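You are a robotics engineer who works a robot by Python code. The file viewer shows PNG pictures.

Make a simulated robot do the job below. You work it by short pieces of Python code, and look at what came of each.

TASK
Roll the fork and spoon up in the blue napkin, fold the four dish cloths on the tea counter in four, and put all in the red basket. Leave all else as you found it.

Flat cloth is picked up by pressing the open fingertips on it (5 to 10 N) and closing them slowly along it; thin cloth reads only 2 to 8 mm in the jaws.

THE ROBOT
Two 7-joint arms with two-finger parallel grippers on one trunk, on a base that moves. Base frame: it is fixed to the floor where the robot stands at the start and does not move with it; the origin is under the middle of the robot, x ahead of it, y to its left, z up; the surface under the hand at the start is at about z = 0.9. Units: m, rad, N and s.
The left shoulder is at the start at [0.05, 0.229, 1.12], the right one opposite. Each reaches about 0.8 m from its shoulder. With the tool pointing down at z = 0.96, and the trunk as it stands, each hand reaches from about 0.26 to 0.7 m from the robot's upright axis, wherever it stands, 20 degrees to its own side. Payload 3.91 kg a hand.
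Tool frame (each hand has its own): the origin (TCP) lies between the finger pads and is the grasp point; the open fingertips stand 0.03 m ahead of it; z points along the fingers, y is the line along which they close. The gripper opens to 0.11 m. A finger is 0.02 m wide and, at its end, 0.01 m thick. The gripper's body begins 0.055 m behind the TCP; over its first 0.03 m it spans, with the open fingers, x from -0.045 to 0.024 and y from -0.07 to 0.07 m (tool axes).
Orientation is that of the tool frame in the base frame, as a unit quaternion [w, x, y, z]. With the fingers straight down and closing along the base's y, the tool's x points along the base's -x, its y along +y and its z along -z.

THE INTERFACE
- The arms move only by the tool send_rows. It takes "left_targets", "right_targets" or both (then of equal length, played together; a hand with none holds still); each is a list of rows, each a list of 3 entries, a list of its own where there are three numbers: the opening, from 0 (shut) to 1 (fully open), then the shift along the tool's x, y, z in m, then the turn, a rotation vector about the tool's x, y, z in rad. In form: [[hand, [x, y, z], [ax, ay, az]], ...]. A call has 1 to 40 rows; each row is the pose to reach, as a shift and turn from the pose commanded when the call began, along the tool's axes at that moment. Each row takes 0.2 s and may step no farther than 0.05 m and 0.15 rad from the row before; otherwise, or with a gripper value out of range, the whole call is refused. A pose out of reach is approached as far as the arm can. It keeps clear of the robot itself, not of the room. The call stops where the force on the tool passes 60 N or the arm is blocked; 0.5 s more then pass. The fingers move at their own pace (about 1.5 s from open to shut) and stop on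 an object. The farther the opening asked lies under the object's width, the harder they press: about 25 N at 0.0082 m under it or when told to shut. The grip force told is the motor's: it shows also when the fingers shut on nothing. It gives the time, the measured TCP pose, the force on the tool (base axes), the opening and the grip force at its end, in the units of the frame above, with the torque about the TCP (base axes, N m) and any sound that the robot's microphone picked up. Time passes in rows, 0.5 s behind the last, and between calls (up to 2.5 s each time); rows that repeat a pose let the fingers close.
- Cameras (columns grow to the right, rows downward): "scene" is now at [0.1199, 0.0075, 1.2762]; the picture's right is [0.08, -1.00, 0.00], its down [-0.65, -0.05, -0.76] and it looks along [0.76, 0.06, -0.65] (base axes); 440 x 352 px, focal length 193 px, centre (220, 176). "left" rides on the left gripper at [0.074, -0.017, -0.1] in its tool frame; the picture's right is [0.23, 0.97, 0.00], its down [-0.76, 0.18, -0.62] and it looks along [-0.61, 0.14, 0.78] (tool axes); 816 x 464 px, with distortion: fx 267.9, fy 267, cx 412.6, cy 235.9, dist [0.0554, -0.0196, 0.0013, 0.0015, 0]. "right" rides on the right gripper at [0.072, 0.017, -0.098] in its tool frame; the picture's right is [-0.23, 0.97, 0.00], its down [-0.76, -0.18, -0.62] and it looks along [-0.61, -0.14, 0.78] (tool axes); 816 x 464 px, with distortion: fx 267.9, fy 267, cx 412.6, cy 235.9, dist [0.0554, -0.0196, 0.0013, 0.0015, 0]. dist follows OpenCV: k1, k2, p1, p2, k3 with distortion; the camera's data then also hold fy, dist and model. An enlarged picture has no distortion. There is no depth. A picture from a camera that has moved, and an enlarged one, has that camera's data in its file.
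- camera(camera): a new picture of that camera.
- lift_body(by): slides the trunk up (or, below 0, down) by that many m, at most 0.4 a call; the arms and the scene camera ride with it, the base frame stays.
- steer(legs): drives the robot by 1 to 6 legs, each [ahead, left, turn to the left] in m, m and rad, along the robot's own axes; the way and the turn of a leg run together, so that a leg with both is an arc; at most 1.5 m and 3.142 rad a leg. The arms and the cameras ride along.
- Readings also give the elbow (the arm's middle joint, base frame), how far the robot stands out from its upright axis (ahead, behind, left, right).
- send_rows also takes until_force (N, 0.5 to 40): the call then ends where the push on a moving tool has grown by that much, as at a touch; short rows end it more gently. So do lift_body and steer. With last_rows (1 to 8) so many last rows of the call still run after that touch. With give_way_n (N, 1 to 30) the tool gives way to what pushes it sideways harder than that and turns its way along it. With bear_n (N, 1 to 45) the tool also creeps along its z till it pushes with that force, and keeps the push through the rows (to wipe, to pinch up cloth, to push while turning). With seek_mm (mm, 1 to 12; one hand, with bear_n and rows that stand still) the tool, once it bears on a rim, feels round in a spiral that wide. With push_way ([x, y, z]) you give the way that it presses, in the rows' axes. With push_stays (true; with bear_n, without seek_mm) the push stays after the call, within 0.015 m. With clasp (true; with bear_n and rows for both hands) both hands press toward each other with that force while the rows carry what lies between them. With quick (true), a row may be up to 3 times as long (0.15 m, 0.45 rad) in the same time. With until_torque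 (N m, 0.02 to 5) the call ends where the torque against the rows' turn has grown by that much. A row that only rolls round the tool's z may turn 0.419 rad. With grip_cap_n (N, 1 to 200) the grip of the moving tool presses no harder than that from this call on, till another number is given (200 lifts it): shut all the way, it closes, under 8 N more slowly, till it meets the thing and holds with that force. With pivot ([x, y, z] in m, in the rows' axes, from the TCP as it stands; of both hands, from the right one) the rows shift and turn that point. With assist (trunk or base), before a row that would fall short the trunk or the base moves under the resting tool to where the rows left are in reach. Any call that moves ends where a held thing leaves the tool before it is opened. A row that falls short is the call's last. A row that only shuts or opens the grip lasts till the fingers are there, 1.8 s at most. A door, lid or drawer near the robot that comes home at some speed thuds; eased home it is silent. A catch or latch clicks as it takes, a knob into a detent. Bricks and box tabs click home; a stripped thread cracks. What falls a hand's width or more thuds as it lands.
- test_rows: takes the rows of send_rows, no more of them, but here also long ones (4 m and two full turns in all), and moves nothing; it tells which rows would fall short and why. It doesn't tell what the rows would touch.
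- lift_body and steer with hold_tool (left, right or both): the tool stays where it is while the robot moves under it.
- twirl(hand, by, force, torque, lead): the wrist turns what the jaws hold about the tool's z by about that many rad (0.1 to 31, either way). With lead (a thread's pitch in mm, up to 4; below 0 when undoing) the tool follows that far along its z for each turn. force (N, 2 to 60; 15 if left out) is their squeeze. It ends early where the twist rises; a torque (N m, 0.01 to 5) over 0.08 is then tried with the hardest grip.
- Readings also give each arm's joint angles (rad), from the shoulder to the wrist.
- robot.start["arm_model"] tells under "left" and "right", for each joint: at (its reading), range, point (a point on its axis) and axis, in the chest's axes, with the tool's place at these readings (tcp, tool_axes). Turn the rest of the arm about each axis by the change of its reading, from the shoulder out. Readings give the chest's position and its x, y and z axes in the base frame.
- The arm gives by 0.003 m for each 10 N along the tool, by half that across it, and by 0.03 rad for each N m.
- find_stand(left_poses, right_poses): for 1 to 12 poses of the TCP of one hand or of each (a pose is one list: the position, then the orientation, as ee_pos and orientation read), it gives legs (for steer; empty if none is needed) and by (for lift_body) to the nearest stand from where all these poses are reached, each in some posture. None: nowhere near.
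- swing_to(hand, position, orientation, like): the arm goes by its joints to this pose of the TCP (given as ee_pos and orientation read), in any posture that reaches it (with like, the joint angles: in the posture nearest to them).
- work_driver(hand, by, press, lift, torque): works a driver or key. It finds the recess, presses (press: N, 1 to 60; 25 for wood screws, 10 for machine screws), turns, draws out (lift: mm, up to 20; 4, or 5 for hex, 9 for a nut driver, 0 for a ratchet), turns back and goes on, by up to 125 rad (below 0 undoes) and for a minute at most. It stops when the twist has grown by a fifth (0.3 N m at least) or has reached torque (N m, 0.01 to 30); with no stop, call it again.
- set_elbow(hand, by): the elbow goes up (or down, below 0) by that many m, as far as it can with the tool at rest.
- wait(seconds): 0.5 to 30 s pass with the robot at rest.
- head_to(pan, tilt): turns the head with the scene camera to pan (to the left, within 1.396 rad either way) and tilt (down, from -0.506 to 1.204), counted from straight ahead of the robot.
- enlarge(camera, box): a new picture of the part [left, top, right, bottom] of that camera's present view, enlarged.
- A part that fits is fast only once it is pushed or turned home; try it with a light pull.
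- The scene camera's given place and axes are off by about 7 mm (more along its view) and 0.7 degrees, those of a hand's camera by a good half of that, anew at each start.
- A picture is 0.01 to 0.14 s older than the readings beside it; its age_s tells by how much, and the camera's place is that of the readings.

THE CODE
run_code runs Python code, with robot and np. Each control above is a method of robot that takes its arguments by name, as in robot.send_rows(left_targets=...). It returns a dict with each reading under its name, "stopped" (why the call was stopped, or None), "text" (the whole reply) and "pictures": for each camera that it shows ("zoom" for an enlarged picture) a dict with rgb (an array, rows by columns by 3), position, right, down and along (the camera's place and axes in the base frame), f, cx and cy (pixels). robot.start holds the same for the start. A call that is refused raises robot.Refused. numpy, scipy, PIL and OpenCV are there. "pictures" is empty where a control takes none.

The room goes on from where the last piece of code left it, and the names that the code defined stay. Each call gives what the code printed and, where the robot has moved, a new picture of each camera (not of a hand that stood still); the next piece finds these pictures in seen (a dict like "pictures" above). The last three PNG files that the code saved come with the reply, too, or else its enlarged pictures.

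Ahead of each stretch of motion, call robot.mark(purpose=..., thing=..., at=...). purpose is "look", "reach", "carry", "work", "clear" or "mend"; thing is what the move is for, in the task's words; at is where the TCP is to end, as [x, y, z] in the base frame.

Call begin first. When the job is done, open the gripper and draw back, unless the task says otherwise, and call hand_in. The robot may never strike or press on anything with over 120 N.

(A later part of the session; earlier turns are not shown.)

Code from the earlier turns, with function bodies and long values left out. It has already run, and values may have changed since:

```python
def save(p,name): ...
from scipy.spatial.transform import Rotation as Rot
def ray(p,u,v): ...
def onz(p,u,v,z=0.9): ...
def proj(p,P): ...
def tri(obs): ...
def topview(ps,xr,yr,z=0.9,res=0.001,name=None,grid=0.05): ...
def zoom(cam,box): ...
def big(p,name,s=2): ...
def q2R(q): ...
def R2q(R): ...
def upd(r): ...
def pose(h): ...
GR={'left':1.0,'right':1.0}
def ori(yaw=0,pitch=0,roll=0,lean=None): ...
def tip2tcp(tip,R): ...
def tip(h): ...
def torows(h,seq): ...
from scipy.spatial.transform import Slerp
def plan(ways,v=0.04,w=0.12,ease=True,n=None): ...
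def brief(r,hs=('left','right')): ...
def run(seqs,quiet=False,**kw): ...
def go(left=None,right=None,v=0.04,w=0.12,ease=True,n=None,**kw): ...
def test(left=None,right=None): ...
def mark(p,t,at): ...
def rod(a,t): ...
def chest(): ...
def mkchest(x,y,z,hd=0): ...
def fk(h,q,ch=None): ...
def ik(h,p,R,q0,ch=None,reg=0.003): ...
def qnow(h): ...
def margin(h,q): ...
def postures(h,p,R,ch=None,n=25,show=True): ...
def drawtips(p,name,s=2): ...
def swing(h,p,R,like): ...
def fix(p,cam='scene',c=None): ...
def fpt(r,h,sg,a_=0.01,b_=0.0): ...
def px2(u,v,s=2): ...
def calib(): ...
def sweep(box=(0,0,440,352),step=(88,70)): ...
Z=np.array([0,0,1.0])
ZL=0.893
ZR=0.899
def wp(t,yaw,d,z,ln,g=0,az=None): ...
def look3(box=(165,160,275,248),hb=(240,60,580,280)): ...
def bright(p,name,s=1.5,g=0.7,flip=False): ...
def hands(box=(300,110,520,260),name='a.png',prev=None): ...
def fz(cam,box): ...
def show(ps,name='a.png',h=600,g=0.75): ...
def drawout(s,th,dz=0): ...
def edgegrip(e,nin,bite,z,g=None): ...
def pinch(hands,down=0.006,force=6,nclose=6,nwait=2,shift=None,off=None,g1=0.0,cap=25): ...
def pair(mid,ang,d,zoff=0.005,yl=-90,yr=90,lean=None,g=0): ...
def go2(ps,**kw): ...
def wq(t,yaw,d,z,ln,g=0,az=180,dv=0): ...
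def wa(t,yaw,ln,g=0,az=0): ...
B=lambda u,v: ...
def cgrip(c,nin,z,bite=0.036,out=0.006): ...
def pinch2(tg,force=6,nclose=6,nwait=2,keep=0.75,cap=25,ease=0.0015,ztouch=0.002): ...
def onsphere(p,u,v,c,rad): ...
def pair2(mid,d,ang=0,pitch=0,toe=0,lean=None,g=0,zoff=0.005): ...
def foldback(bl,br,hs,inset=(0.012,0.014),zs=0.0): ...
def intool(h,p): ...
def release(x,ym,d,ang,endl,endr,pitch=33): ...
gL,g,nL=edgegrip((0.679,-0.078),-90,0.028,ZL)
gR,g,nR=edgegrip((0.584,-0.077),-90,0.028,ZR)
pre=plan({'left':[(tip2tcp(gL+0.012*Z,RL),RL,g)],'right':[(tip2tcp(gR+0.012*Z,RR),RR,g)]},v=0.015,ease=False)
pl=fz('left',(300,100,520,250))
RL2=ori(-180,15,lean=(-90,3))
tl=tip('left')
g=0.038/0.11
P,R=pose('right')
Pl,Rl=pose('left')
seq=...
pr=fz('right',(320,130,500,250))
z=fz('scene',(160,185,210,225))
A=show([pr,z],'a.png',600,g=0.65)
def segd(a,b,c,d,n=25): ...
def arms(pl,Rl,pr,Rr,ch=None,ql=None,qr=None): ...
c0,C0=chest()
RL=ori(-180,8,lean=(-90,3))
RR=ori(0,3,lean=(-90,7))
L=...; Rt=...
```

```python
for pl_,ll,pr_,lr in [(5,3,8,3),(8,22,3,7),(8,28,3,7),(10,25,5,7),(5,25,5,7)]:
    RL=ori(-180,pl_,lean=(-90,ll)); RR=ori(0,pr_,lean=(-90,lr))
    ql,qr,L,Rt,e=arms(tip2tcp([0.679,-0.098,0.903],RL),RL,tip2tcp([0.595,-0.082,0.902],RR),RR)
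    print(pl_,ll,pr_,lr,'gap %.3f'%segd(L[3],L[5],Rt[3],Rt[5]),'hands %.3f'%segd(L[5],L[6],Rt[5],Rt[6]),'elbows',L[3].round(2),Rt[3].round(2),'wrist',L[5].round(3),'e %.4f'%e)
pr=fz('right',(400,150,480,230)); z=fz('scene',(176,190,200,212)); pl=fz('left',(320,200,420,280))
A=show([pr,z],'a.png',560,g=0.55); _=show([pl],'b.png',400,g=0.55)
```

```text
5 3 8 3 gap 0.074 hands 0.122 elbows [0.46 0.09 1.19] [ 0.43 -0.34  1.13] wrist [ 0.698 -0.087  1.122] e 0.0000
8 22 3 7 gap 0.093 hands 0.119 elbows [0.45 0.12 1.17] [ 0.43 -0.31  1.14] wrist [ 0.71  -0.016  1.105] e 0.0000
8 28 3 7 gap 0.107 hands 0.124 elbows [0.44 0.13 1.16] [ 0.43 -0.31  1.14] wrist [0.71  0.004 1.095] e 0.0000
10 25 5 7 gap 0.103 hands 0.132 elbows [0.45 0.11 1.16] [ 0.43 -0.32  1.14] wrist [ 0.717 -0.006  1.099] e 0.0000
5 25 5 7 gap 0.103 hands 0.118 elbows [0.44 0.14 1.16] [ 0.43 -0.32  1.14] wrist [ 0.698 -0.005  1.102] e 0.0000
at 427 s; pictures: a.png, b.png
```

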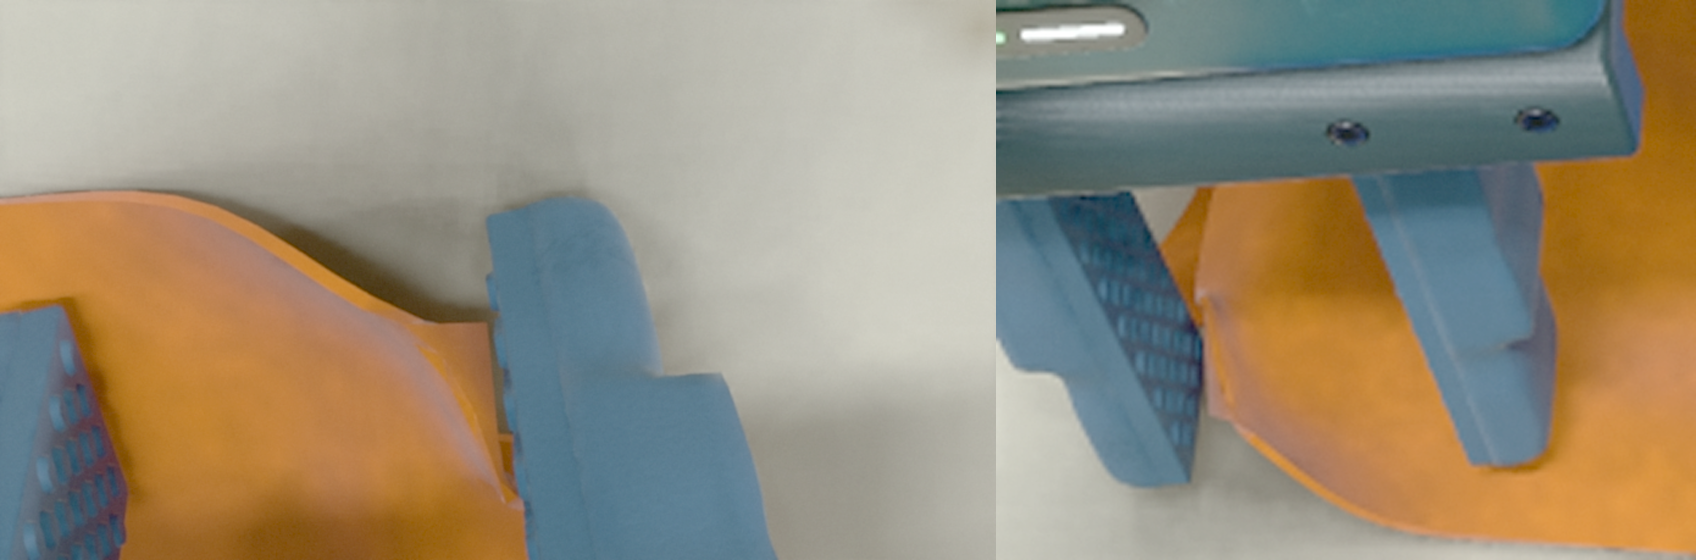

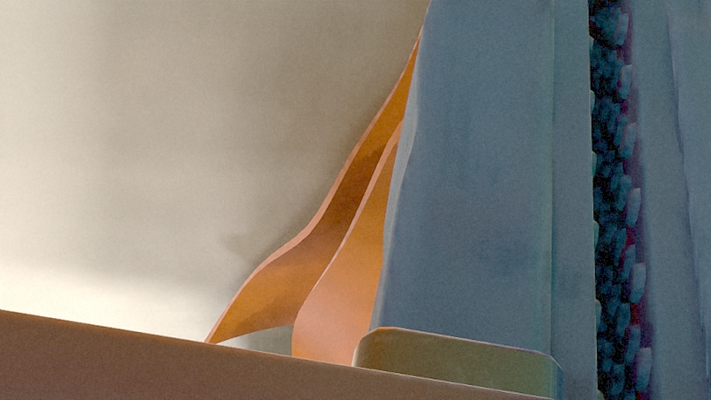

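```python
Bv=show([pl],'b.png',400,g=0.55)
print(tri([Bv(200,352),A(512,435)]))
for z_ in (0.895,0.905,0.915): print(z_,onz(*Bv(200,352),z_).round(4),onz(*A(505,435),z_).round(4),onz(*A(1163,248),z_).round(4))
print('top corner',tri([A(488,322),A(1207,412)]))
```

```text
(array([ 0.59919951, -0.07132137,  0.9048847 ]), [np.float64(0.0077772491943483915), np.float64(0.0077772491943483716)])
0.895 [ 0.5845 -0.0622  0.895 ] [ 0.6061 -0.0807  0.895 ] [ 0.6155 -0.0712  0.895 ]
0.905 [ 0.6005 -0.0636  0.905 ] [ 0.5984 -0.0796  0.905 ] [ 0.6082 -0.0737  0.905 ]
0.915 [ 0.6165 -0.065   0.915 ] [ 0.5906 -0.0785  0.915 ] [ 0.6008 -0.0762  0.915 ]
top corner (array([ 0.59193872, -0.08016626,  0.89500868]), [np.float64(0.001706878175255136), np.float64(0.0017068781752551565)])
at 427 s; pictures: b.png
```

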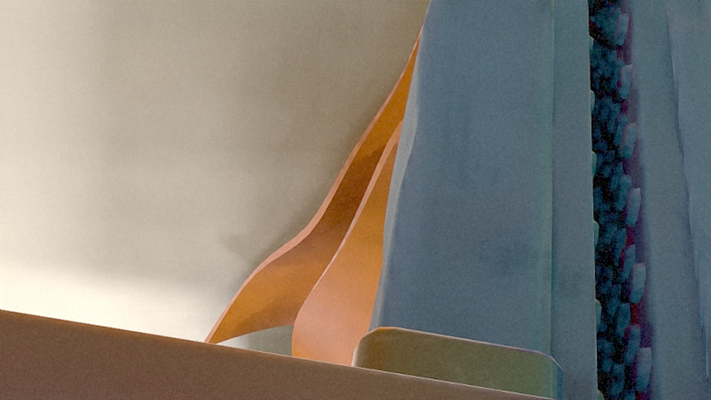

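```python
RL=ori(-180,8,lean=(-90,24)); RR=ori(0,5,lean=(-90,6))
gR,g,nR=edgegrip((0.597,-0.078),-90,0.028,ZR)
mark('mend','orange dish cloth, loose corners',tip2tcp(gR,RR))
P,R=pose('right')
r=go(left=[(tip2tcp([0.680,-0.096,0.903],ori(-180,8,lean=(-90,15))),ori(-180,8,lean=(-90,15)),0),(tip2tcp([0.681,-0.094,0.905],RL),RL,0)],
     right=[(P+0.002*Z,R,g),(tip2tcp(gR+0.010*Z,RR),RR,g)],v=0.015,w=0.1)
pr0=fz('right',(320,130,500,250))
r=pinch2({'right':(gR,RR,nR)},nclose=7,keep=0.7,force=6,ztouch=0.004)
pr=fz('right',(320,130,500,250))
A=show([pr0,pr],'a.png',500,g=0.6)
```

```text
t=428.3 stopped=None
 left tcp [ 0.6858 -0.0818  0.9318] tip [ 0.6816 -0.094   0.9047] F [-0.1, -0.3, 0.1] w 0.0025 gf 25.3 elbow [0.4471, 0.1229, 1.164] q [ 1.19  0.37 -1.38  0.89  1.72 -1.33 -2.75]
 right tcp [ 0.5944 -0.0845  0.9389] tip [ 0.597  -0.0877  0.9092] F [0.5, 1.1, 1.0] w 0.0349 gf 0.1 elbow [0.4332, -0.328, 1.1381] q [ 1.09 -0.27 -1.31  0.92  0.84 -1.63  1.12]
  | left joints allow a turn about the tool's z of: [0.175, -5.76] right joints allow a turn about the tool's z of: [1.92, -4.189] stops so far: 1
t=431.1 stopped=None
 right tcp [ 0.5951 -0.0974  0.9321] tip [ 0.5978 -0.1005  0.9024] F [0.5, 2.0, 6.1] w 0.0027 gf 25.1 elbow [0.4341, -0.341, 1.1301] q [ 1.07 -0.22 -1.31  0.96  0.84 -1.63  1.11]
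  | right joints allow a turn about the tool's z of: [2.094, -4.189] stops so far: 1
at 431 s; pictures: scene, right, left, a.png
```

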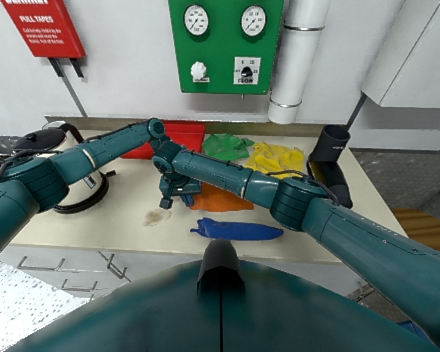

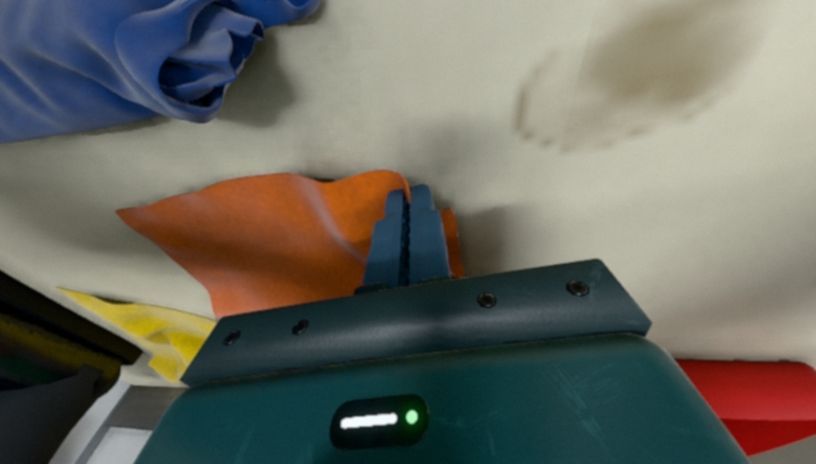

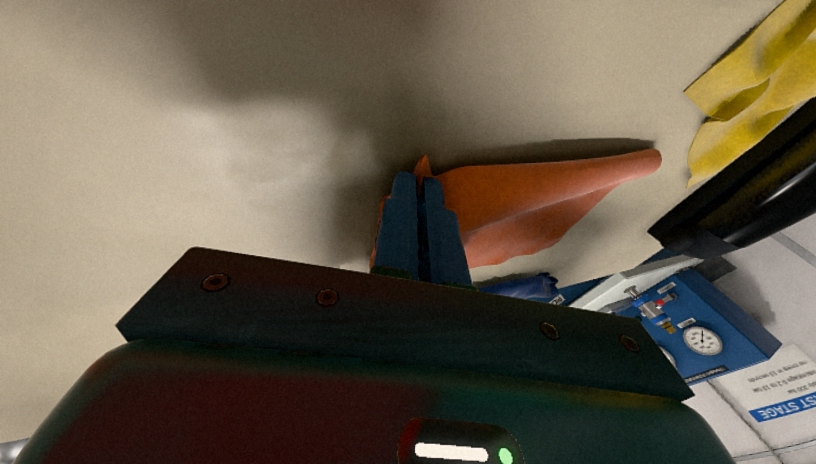

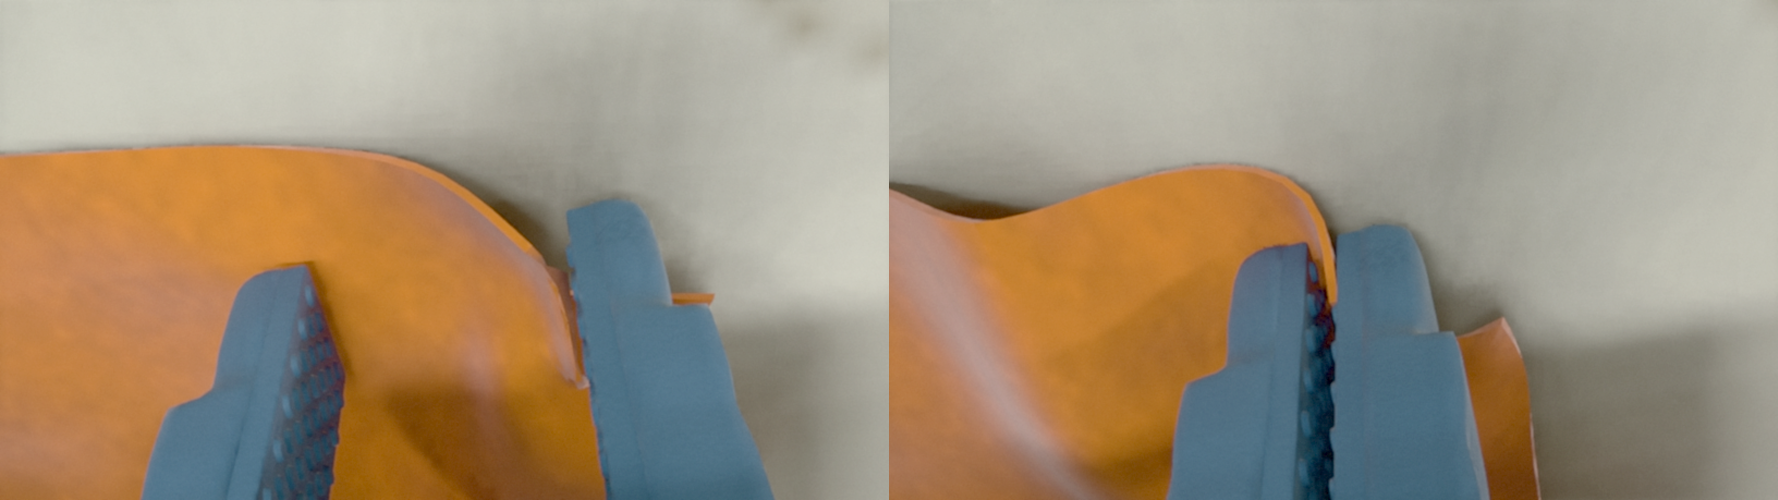

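```python
mark('work','orange dish cloth, second fold',[0.63,-0.10,0.98])
RL=ori(-180,10,lean=(-90,20)); RR=ori(0,9,lean=(-90,6))
r=go(left=[(tip2tcp([0.683,-0.10,0.942],RL),RL,0)],right=[(tip2tcp([0.594,-0.102,0.947],RR),RR,0)],v=0.015,w=0.1)
pr=fz('right',(300,90,520,260)); z=fz('scene',(165,180,225,228))
A=show([pr,z],'a.png',600,g=0.6)
```

```text
t=432.3 stopped=None
 left tcp [ 0.688  -0.0901  0.9701] tip [ 0.6828 -0.1001  0.9423] F [-0.6, -0.2, 0.1] w 0.0025 gf 24.9 elbow [0.4579, 0.113, 1.1859] q [ 1.28  0.34 -1.4   0.9   1.69 -1.44 -2.67]
 right tcp [ 0.5897 -0.0994  0.9745] tip [ 0.5942 -0.1026  0.945 ] F [1.4, 1.5, 0.9] w 0.0027 gf 25.2 elbow [0.4418, -0.3552, 1.1389] q [ 1.1  -0.18 -1.29  1.14  0.82 -1.73  1.19]
  | left joints allow a turn about the tool's z of: [0.175, -5.76] right joints allow a turn about the tool's z of: [2.094, -4.363] stops so far: 1
at 432 s; pictures: scene, right, left, a.png
```

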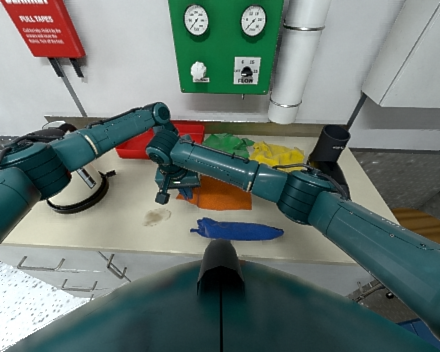

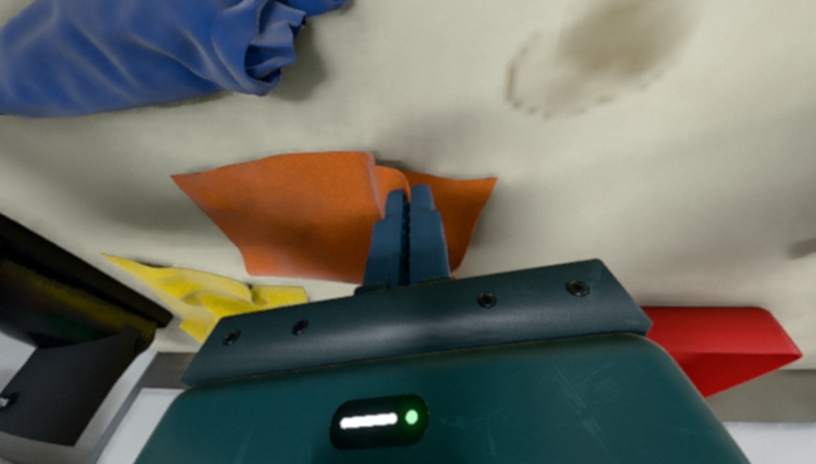

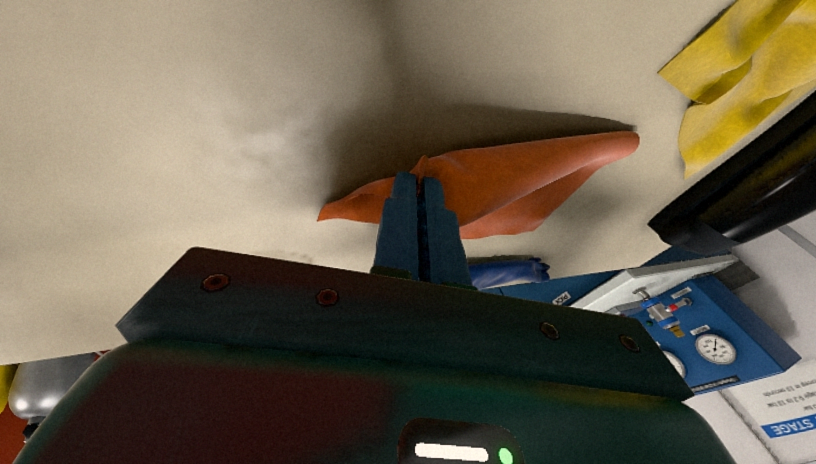

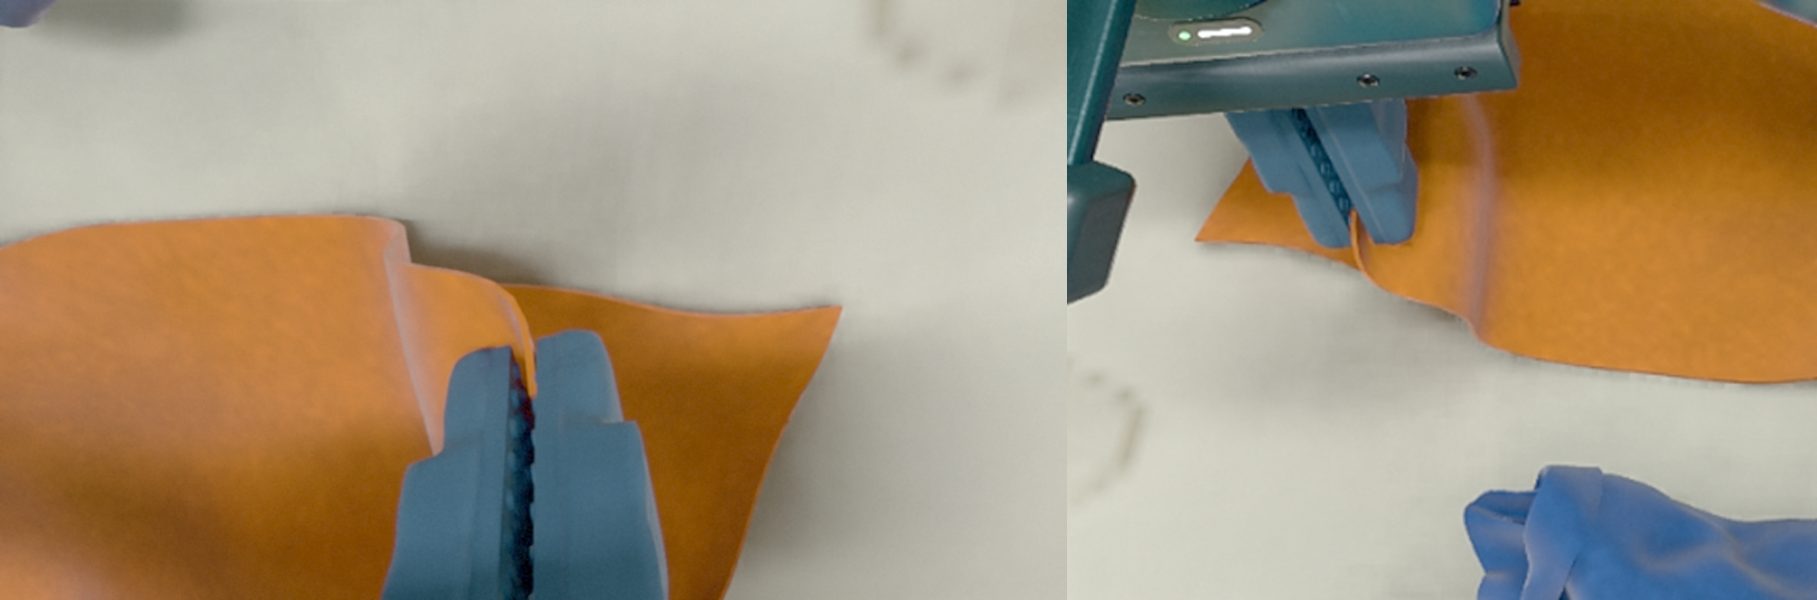

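```python
print(tri([A(841,307),A(1196,240)]))
mark('mend','orange dish cloth, loose corners',[0.60,-0.075,0.945])
RL=ori(-180,10,lean=(-90,28)); RR=ori(0,6,lean=(-90,8))
r=go(left=[(tip2tcp([0.679,-0.085,0.92],RL),RL,0),(tip2tcp([0.677,-0.082,0.906],RL),RL,0)],
     right=[(tip2tcp([0.592,-0.08,0.925],RR),RR,0),(tip2tcp([0.592,-0.074,0.910],RR),RR,0)],v=0.015,w=0.1)
pr=fz('right',(330,120,530,260)); z=fz('scene',(160,180,210,220))
A=show([pr,z],'a.png',600,g=0.6)
```

```text
(array([ 0.62535512, -0.05038665,  0.88854151]), [np.float64(0.0022404049985549333), np.float64(0.0022404049985549498)])
t=433.8 stopped=None
 left tcp [ 0.6825 -0.0677  0.9314] tip [ 0.6774 -0.0816  0.9053] F [-0.1, -0.4, 0.3] w 0.0024 gf 24.6 elbow [0.4429, 0.1309, 1.16] q [ 1.18  0.4  -1.35  0.86  1.78 -1.35 -2.84]
 right tcp [ 0.5876 -0.0697  0.9399] tip [ 0.5909 -0.0737  0.9104] F [0.9, 1.1, 1.2] w 0.0027 gf 25.2 elbow [0.4261, -0.3091, 1.1402] q [ 1.09 -0.33 -1.32  0.86  0.8  -1.64  1.12]
  | left joints allow a turn about the tool's z of: [0.175, -5.934] right joints allow a turn about the tool's z of: [1.571, -4.189] stops so far: 1
at 434 s; pictures: scene, right, left, a.png
```

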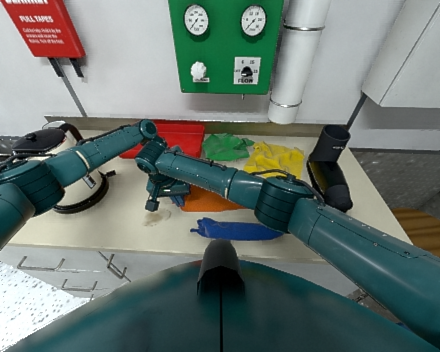

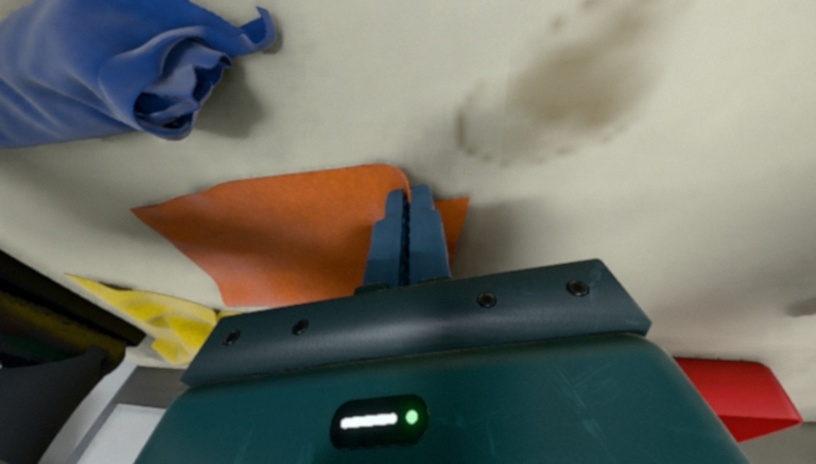

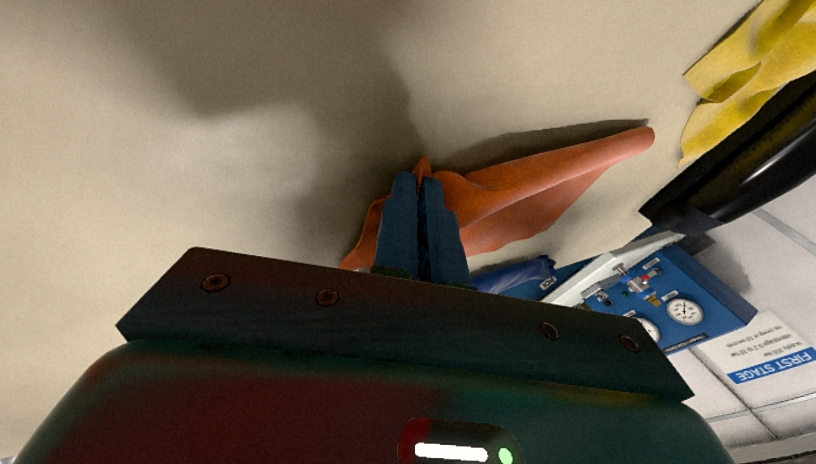

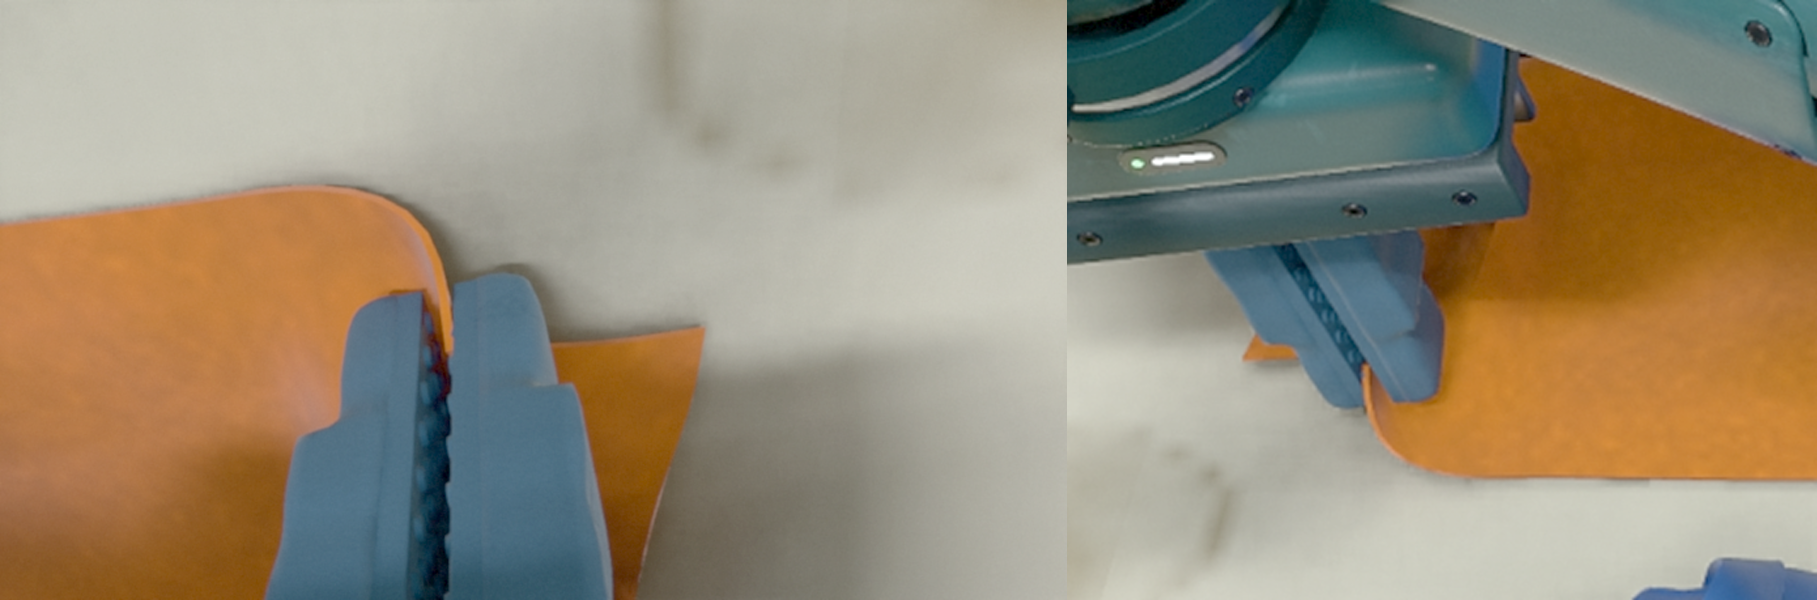

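```python
mark('mend','orange dish cloth, let the end relax',[0.60,-0.05,0.96])
tl=tip('left'); tr=tip('right'); Pl,Rl=pose('left'); Pr,Rr=pose('right')
RL=ori(-180,10,lean=(-90,28)); RR=ori(0,6,lean=(-90,8))
seq=plan({'left':[(tip2tcp(tl+[-0.002,0.022,0.003],RL),RL,0.2),(tip2tcp(tl+[0.005,0.06,0.04],RL),RL,0.32)],
          'right':[(tip2tcp(tr+[0,0.018,0.001],RR),RR,0.2),(tip2tcp(tr+[-0.002,0.022,0.03],RR),RR,0.34)]},v=[0.009,0.02])
seq['left']=[(Pl+0.002*Z,Rl,0.12)]*2+[(p,R,max(g_,0.12)) for p,R,g_ in seq['left']]
seq['right']=[(Pr,Rr,0.12)]*2+[(p,R,max(g_,0.12)) for p,R,g_ in seq['right']]
r=run(seq)
pr=fz('right',(280,120,500,270)); z=fz('scene',(160,170,220,218)); pl=fz('left',(380,120,600,270))
A=show([pr,z],'a.png',600,g=0.6); Bv=show([pl],'b.png',500,g=0.55)
```

```text
t=436.2 stopped=None
 left tcp [ 0.6872 -0.0077  0.9716] tip [ 0.682  -0.0215  0.9455] F [-0.3, -0.4, 0.2] w 0.0338 gf 0.0 elbow [0.4348, 0.1648, 1.1799] q [ 1.23  0.52 -1.32  0.89  1.81 -1.46 -2.9 ]
 right tcp [ 0.5864 -0.0475  0.9698] tip [ 0.5895 -0.0517  0.9403] F [0.8, 0.9, 0.9] w 0.0382 gf 0.0 elbow [0.4369, -0.2902, 1.191] q [ 1.28 -0.4  -1.55  0.77  1.14 -1.57  1.18]
  | left joints allow a turn about the tool's z of: [0.0, -5.934] right joints allow a turn about the tool's z of: [1.745, -4.189] stops so far: 1
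at 436 s; pictures: scene, right, left, a.png, b.png
```

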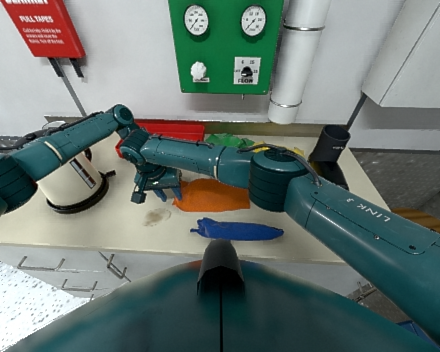

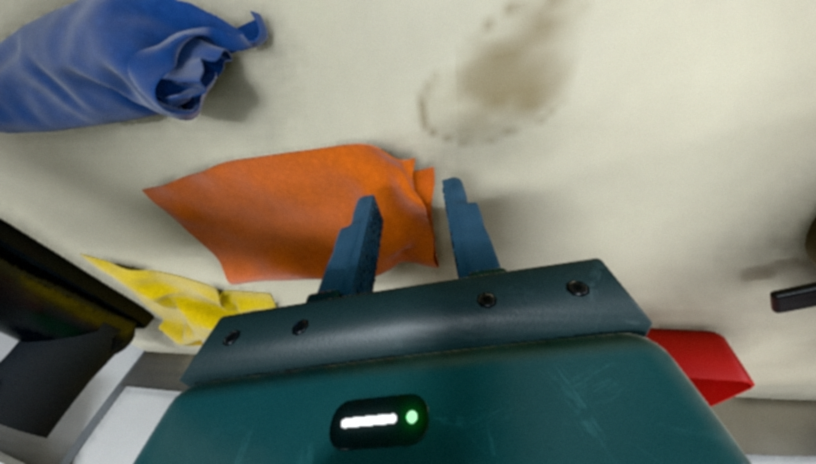

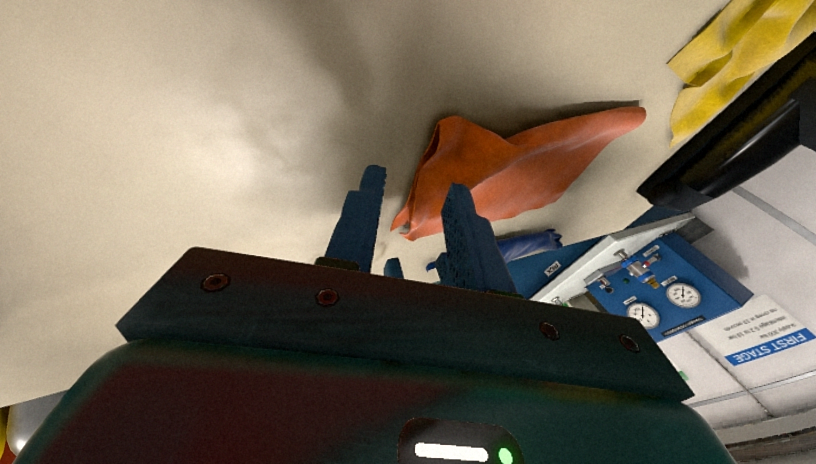

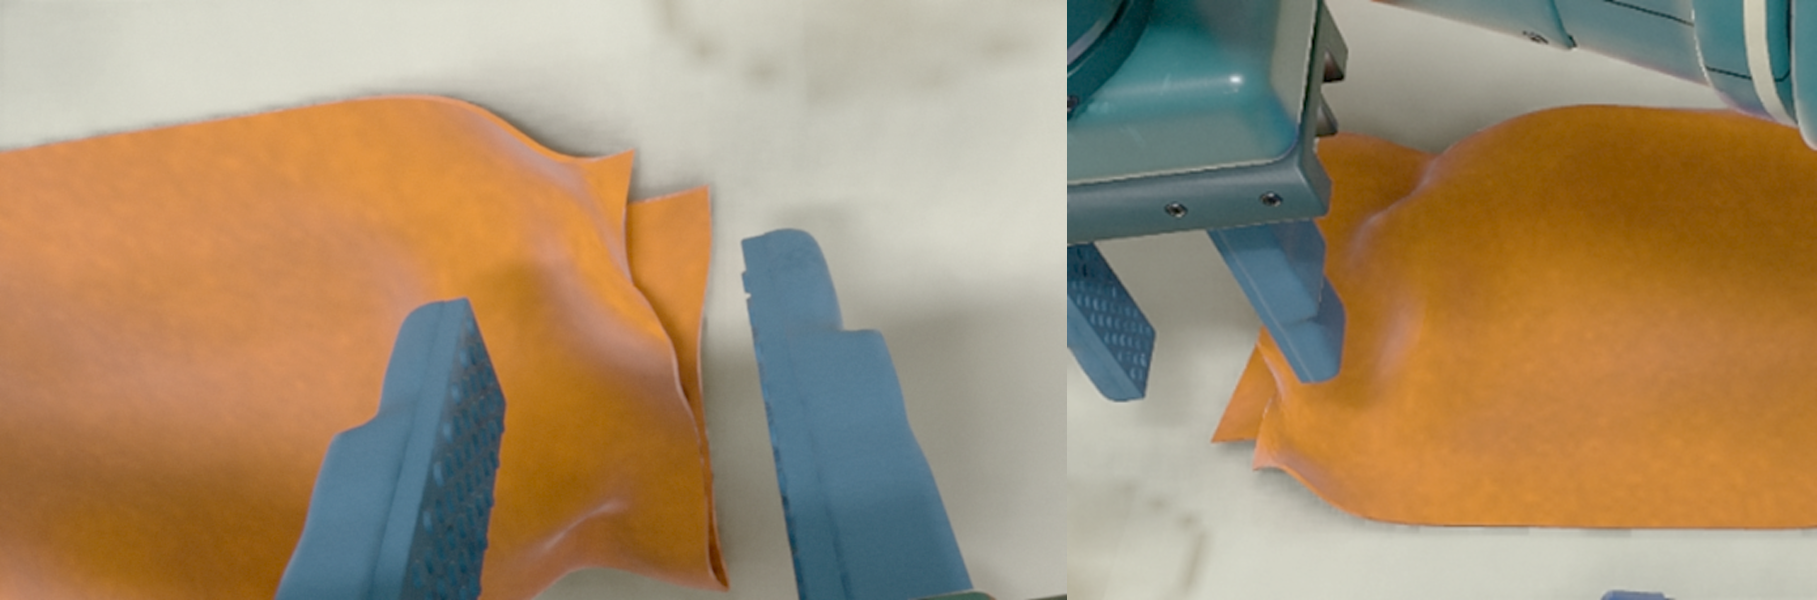

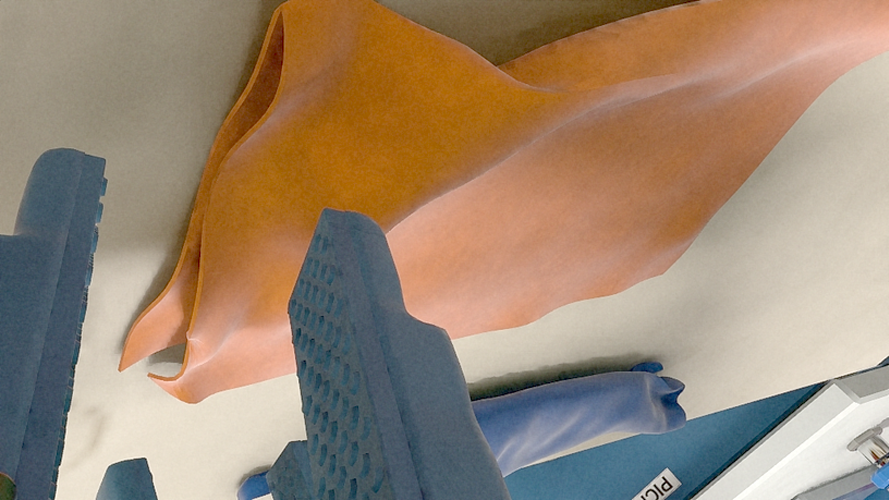

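```python
print('bottom',tri([A(708,187),A(1211,442),Bv(119,370)]))
print('top',tri([A(633,149),A(1253,468),Bv(148,375)]))
print('spine end',tri([A(727,588),Bv(283,3)]))
for uv in [(700,330),(705,440),(632,280),(680,390)]: print(uv,onz(*A(*uv),0.897).round(4),onz(*A(*uv),0.907).round(4))
```

```text
bottom (array([ 0.59123227, -0.04330951,  0.90060241]), [np.float64(0.0021848310192278332), np.float64(0.0025677046121681747), np.float64(0.001363048614613514)])
top (array([ 0.58397368, -0.05457453,  0.89881451]), [np.float64(0.0020594421912979188), np.float64(0.0026890432837485046), np.float64(0.0016077836515460508)])
spine end (array([ 0.69705674, -0.05711489,  0.90120384]), [np.float64(0.0016184227469079333), np.float64(0.0016184227469080426)])
(700, 330) [ 0.6248 -0.0495  0.897 ] [ 0.6172 -0.0476  0.907 ]
(705, 440) [ 0.6528 -0.0535  0.897 ] [ 0.6434 -0.0512  0.907 ]
(632, 280) [ 0.6119 -0.0597  0.897 ] [ 0.6051 -0.057   0.907 ]
(680, 390) [ 0.6388 -0.056   0.897 ] [ 0.6303 -0.0536  0.907 ]
at 436 s; pictures: none, as the robot has not moved
```

```python
mark('reach','orange dish cloth, loose corners',[0.604,-0.055,0.935])
r=upd(robot.steer(legs=[[0.07,0.06,0.0]],hold_tool='both')); brief(r); print(r['robot x, y, heading'],r['chest position'])
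RR=ori(0,2,lean=(-90,6)); g=0.048/0.11; gR=np.array([0.604,-0.058,ZR]); nR=np.array([0,-1.,0])
RL=ori(-180,12,lean=(-90,24)); tl=np.array([0.695,-0.035,0.945])
ql,qr,L,Rt,e=arms(tip2tcp(tl,RL),RL,tip2tcp(gR,RR),RR); print('gap %.3f'%segd(L[3],L[5],Rt[3],Rt[5]),L[3].round(2),Rt[3].round(2),e)
```

```text
t=443.9 stopped=stopped in leg 1: the robot was blocked (base on something outside, ahead, 0.45 m up); the commanded pose is now the measured one
 left tcp [ 0.6894 -0.0062  0.972 ] tip [ 0.6843 -0.02    0.9459] F [-0.2, -0.3, 0.2] w 0.0338 gf 0.1 elbow [0.4658, 0.2342, 1.174] q [ 1.19  0.61 -1.34  1.24  1.78 -1.36 -2.67]
 right tcp [ 0.5875 -0.0454  0.9697] tip [ 0.5906 -0.0496  0.9402] F [0.7, 1.1, 1.2] w 0.0382 gf 0.1 elbow [0.5051, -0.3119, 1.1732] q [ 1.25 -0.18 -1.55  1.24  1.12 -1.66  1.41]
  | stops so far: 2 stopped in leg 1: the robot was blocked (base on something outside, ahead, 0.45 m up); the commanded pose is now the measured one
[0.1736, -0.1614, 0.0] [0.1692, -0.1577, 1.2689]
gap 0.153 [0.48 0.21 1.18] [ 0.5  -0.32  1.15] 1.277082126960327e-06
at 444 s; pictures: scene
```

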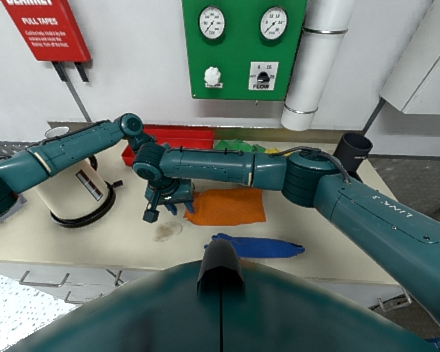

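```python
mark('reach','orange dish cloth, loose corners',tip2tcp(gR,RR))
r=go(right=[(tip2tcp(gR+0.014*Z,RR),RR,g)],v=0.015)
pr=fz('right',(310,130,510,270)); z=fz('scene',(165,190,215,230))
A=show([pr,z],'a.png',600,g=0.6)
```

```text
t=445.1 stopped=None
 right tcp [ 0.6033 -0.0554  0.9429] tip [ 0.6042 -0.0586  0.9131] F [0.6, 0.8, 1.2] w 0.0464 gf 0.0 elbow [0.5019, -0.3191, 1.159] q [ 1.2  -0.16 -1.54  1.14  1.14 -1.6   1.31]
  | right joints allow a turn about the tool's z of: [2.094, -4.363] stops so far: 2
at 445 s; pictures: scene, right, a.png
```

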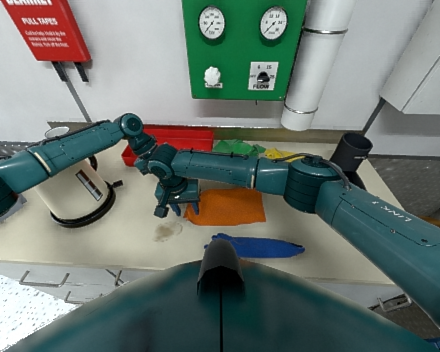

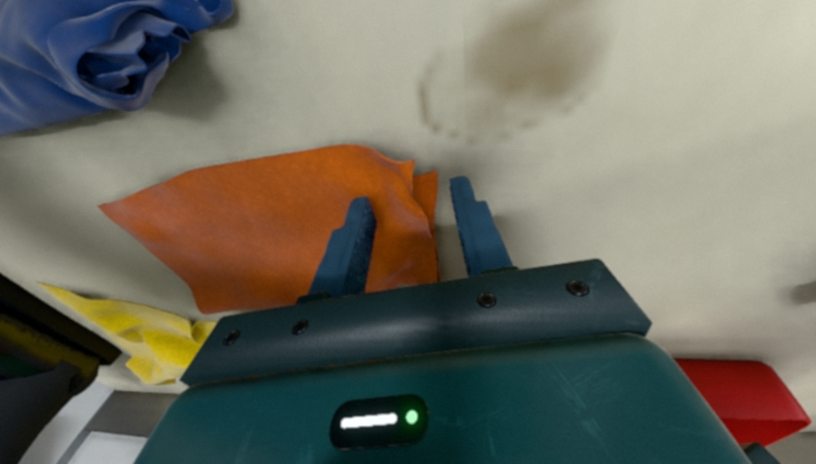

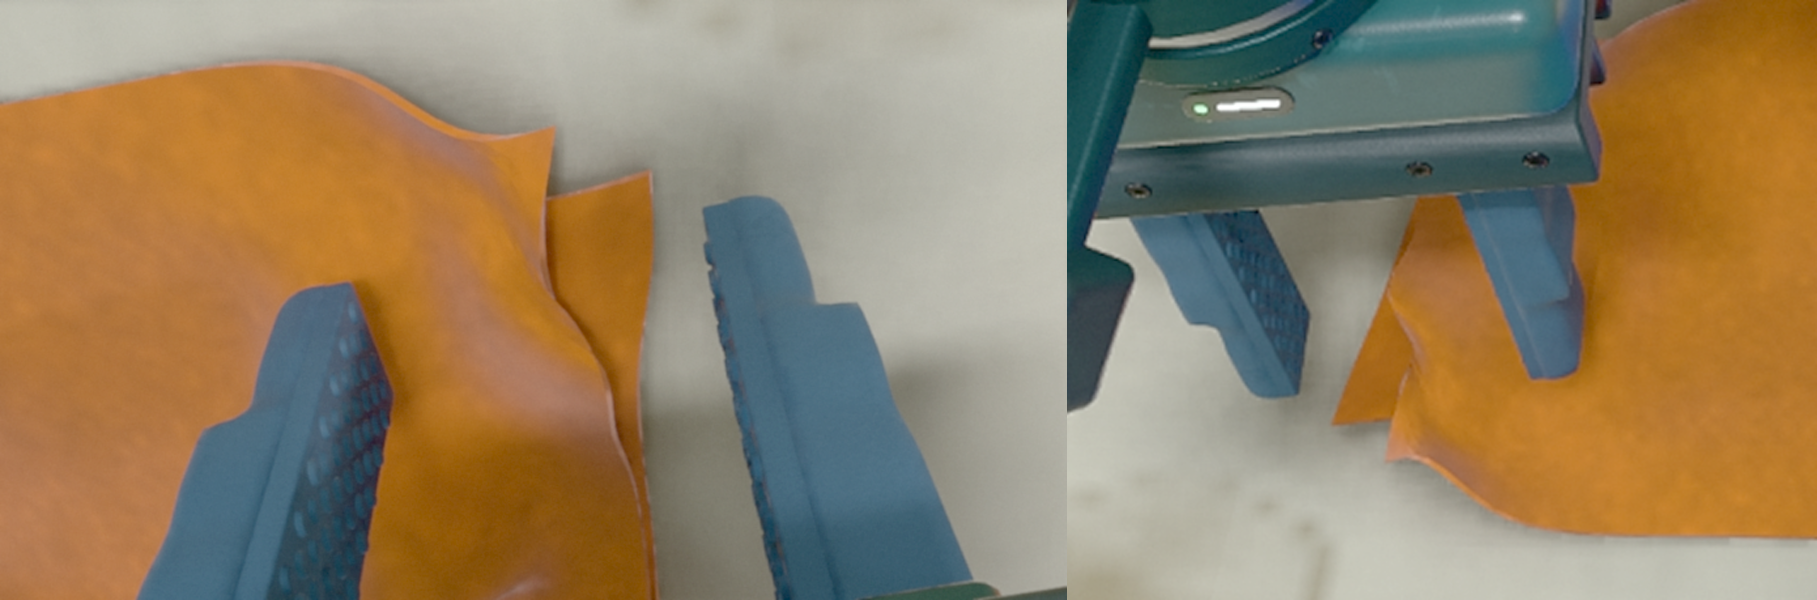

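```python
print(tri([A(651,172),A(1333,425)]),tri([A(554,127),A(1386,462)]))
def pinch3(tg,force=6,nclose=7,nwait=2,keep=0.75,cap=25,ztouch=0.003,dlean=6,nend=3):
    seqs={}
    for h,(t,R,n) in tg.items():
        P0,R0=pose(h); g=GR[h]; t=np.array(t)+ztouch*Z; P=tip2tcp(t,R); n=np.array(n); sh=n*g*0.055*keep
        ax=np.array([n[1],-n[0],0])
        s=[(P0+(P-P0)*k/2,Slerp([0,1],Rot.concatenate([R0,R]))(k/2),g) for k in (1,2)]+[(P,R,g)]*nwait
        for k in range(1,nclose+1):
            Rk=Rot.from_rotvec(ax*np.radians(dlean)*k/nclose)*R
            s.append((tip2tcp(t+sh*k/nclose,Rk),Rk,g*(1-k/nclose)))
        seqs[h]=s+[s[-1]]*nend
    return run(seqs,bear_n=force,grip_cap_n=cap)
gR=np.array([0.606,-0.059,ZR])
r=pinch3({'right':(gR,RR,nR)},nclose=8,keep=0.8)
pr=fz('right',(310,130,510,270)); z=fz('scene',(165,190,215,230))
A=show([pr,z],'a.png',600,g=0.6)
```

```text
(array([ 0.59784252, -0.04381023,  0.8906819 ]), [np.float64(0.0012195616320988725), np.float64(0.001219561632098875)]) (array([ 0.58978868, -0.0555904 ,  0.88943925]), [np.float64(0.0010774707533272206), np.float64(0.0010774707533273262)])
t=448.2 stopped=None
 right tcp [ 0.605  -0.0709  0.9326] tip [ 0.6061 -0.0771  0.9033] F [0.5, 2.2, 6.1] w 0.0075 gf 3.7 elbow [0.5001, -0.3128, 1.1581] q [ 1.2  -0.18 -1.58  1.1   1.12 -1.65  1.29]
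  | right joints allow a turn about the tool's z of: [2.094, -4.363] stops so far: 2
at 448 s; pictures: scene, right, a.png
```

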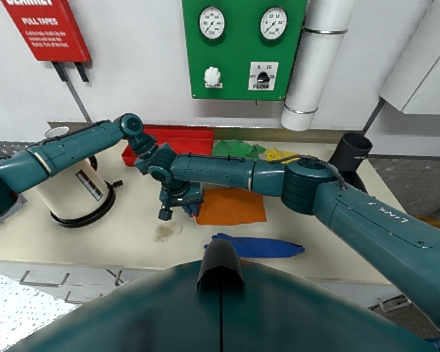

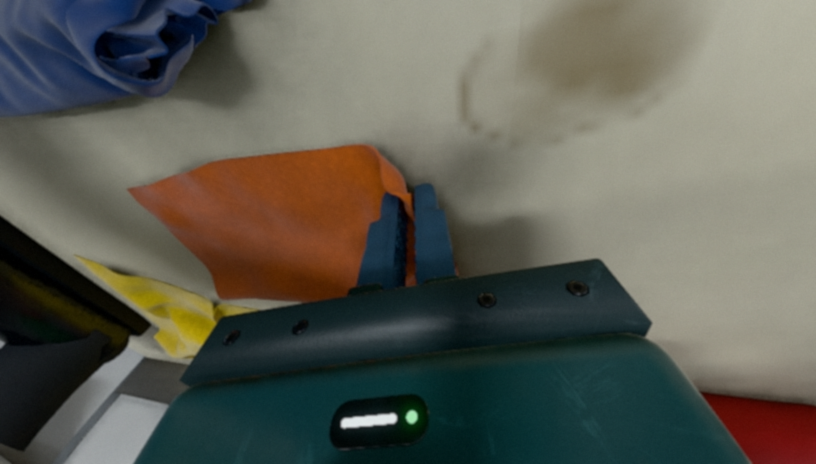

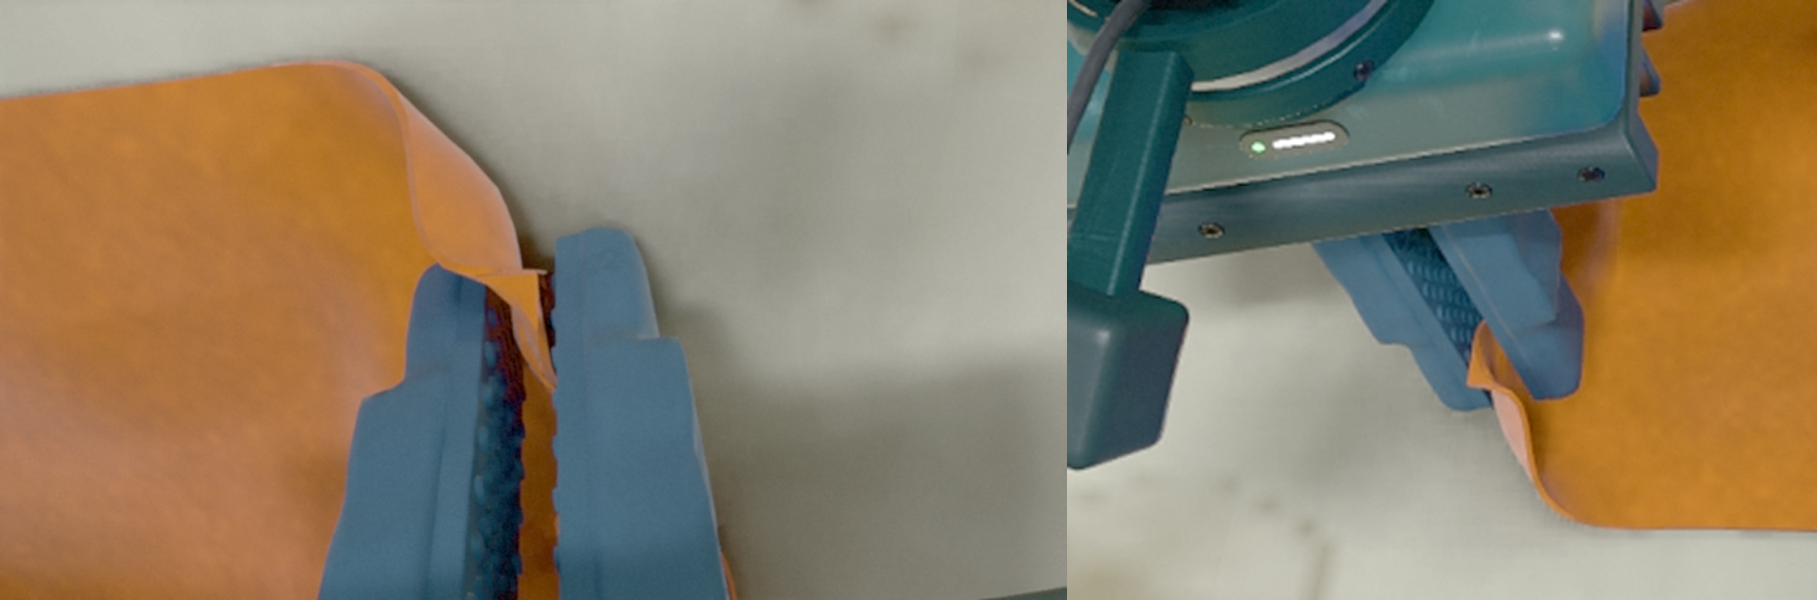

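```python
mark('reach','orange dish cloth, end of the spine',[0.688,-0.07,0.95])
P,R=pose('right'); Pl,Rl=pose('left'); tr=tip('right')
RR=ori(0,12,lean=(-90,6)); RL=ori(-180,6,lean=(-90,6))
seq=plan({'left':[(tip2tcp([0.692,-0.062,0.935],RL),RL,0.36)],'right':[(tip2tcp(tr+[-0.003,0,0.008],RR),RR,0)]},v=0.015,w=0.08)
seq['left']=[(Pl,Rl,0.34)]*2+seq['left']; seq['right']=[(P+0.001*Z,R,0)]*2+seq['right']
ql,qr,L,Rt,e=arms(seq['left'][-1][0],RL,seq['right'][-1][0],RR); print('gap %.3f'%segd(L[3],L[5],Rt[3],Rt[5]))
r=run(seq)
pl=fz('left',(310,110,530,260)); pr=fz('right',(310,130,510,270))
A=show([pl,pr],'a.png',500,g=0.6)
```

```text
gap 0.129
t=450.2 stopped=None
 left tcp [ 0.6956 -0.0592  0.9643] tip [ 0.6925 -0.0623  0.9346] F [-0.1, 0.0, 0.1] w 0.0376 gf 0.1 elbow [0.504, 0.1699, 1.193] q [ 1.31  0.39 -1.51  1.23  1.5  -1.44 -2.32]
 right tcp [ 0.5967 -0.075   0.9391] tip [ 0.603  -0.0781  0.9099] F [0.9, 1.2, 1.7] w 0.0033 gf 23.2 elbow [0.5049, -0.35, 1.1542] q [ 1.19 -0.06 -1.6   1.38  0.98 -1.58  1.46]
  | left joints allow a turn about the tool's z of: [0.698, -5.236] right joints allow a turn about the tool's z of: [2.094, -4.538] stops so far: 2
at 450 s; pictures: scene, right, left, a.png
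```

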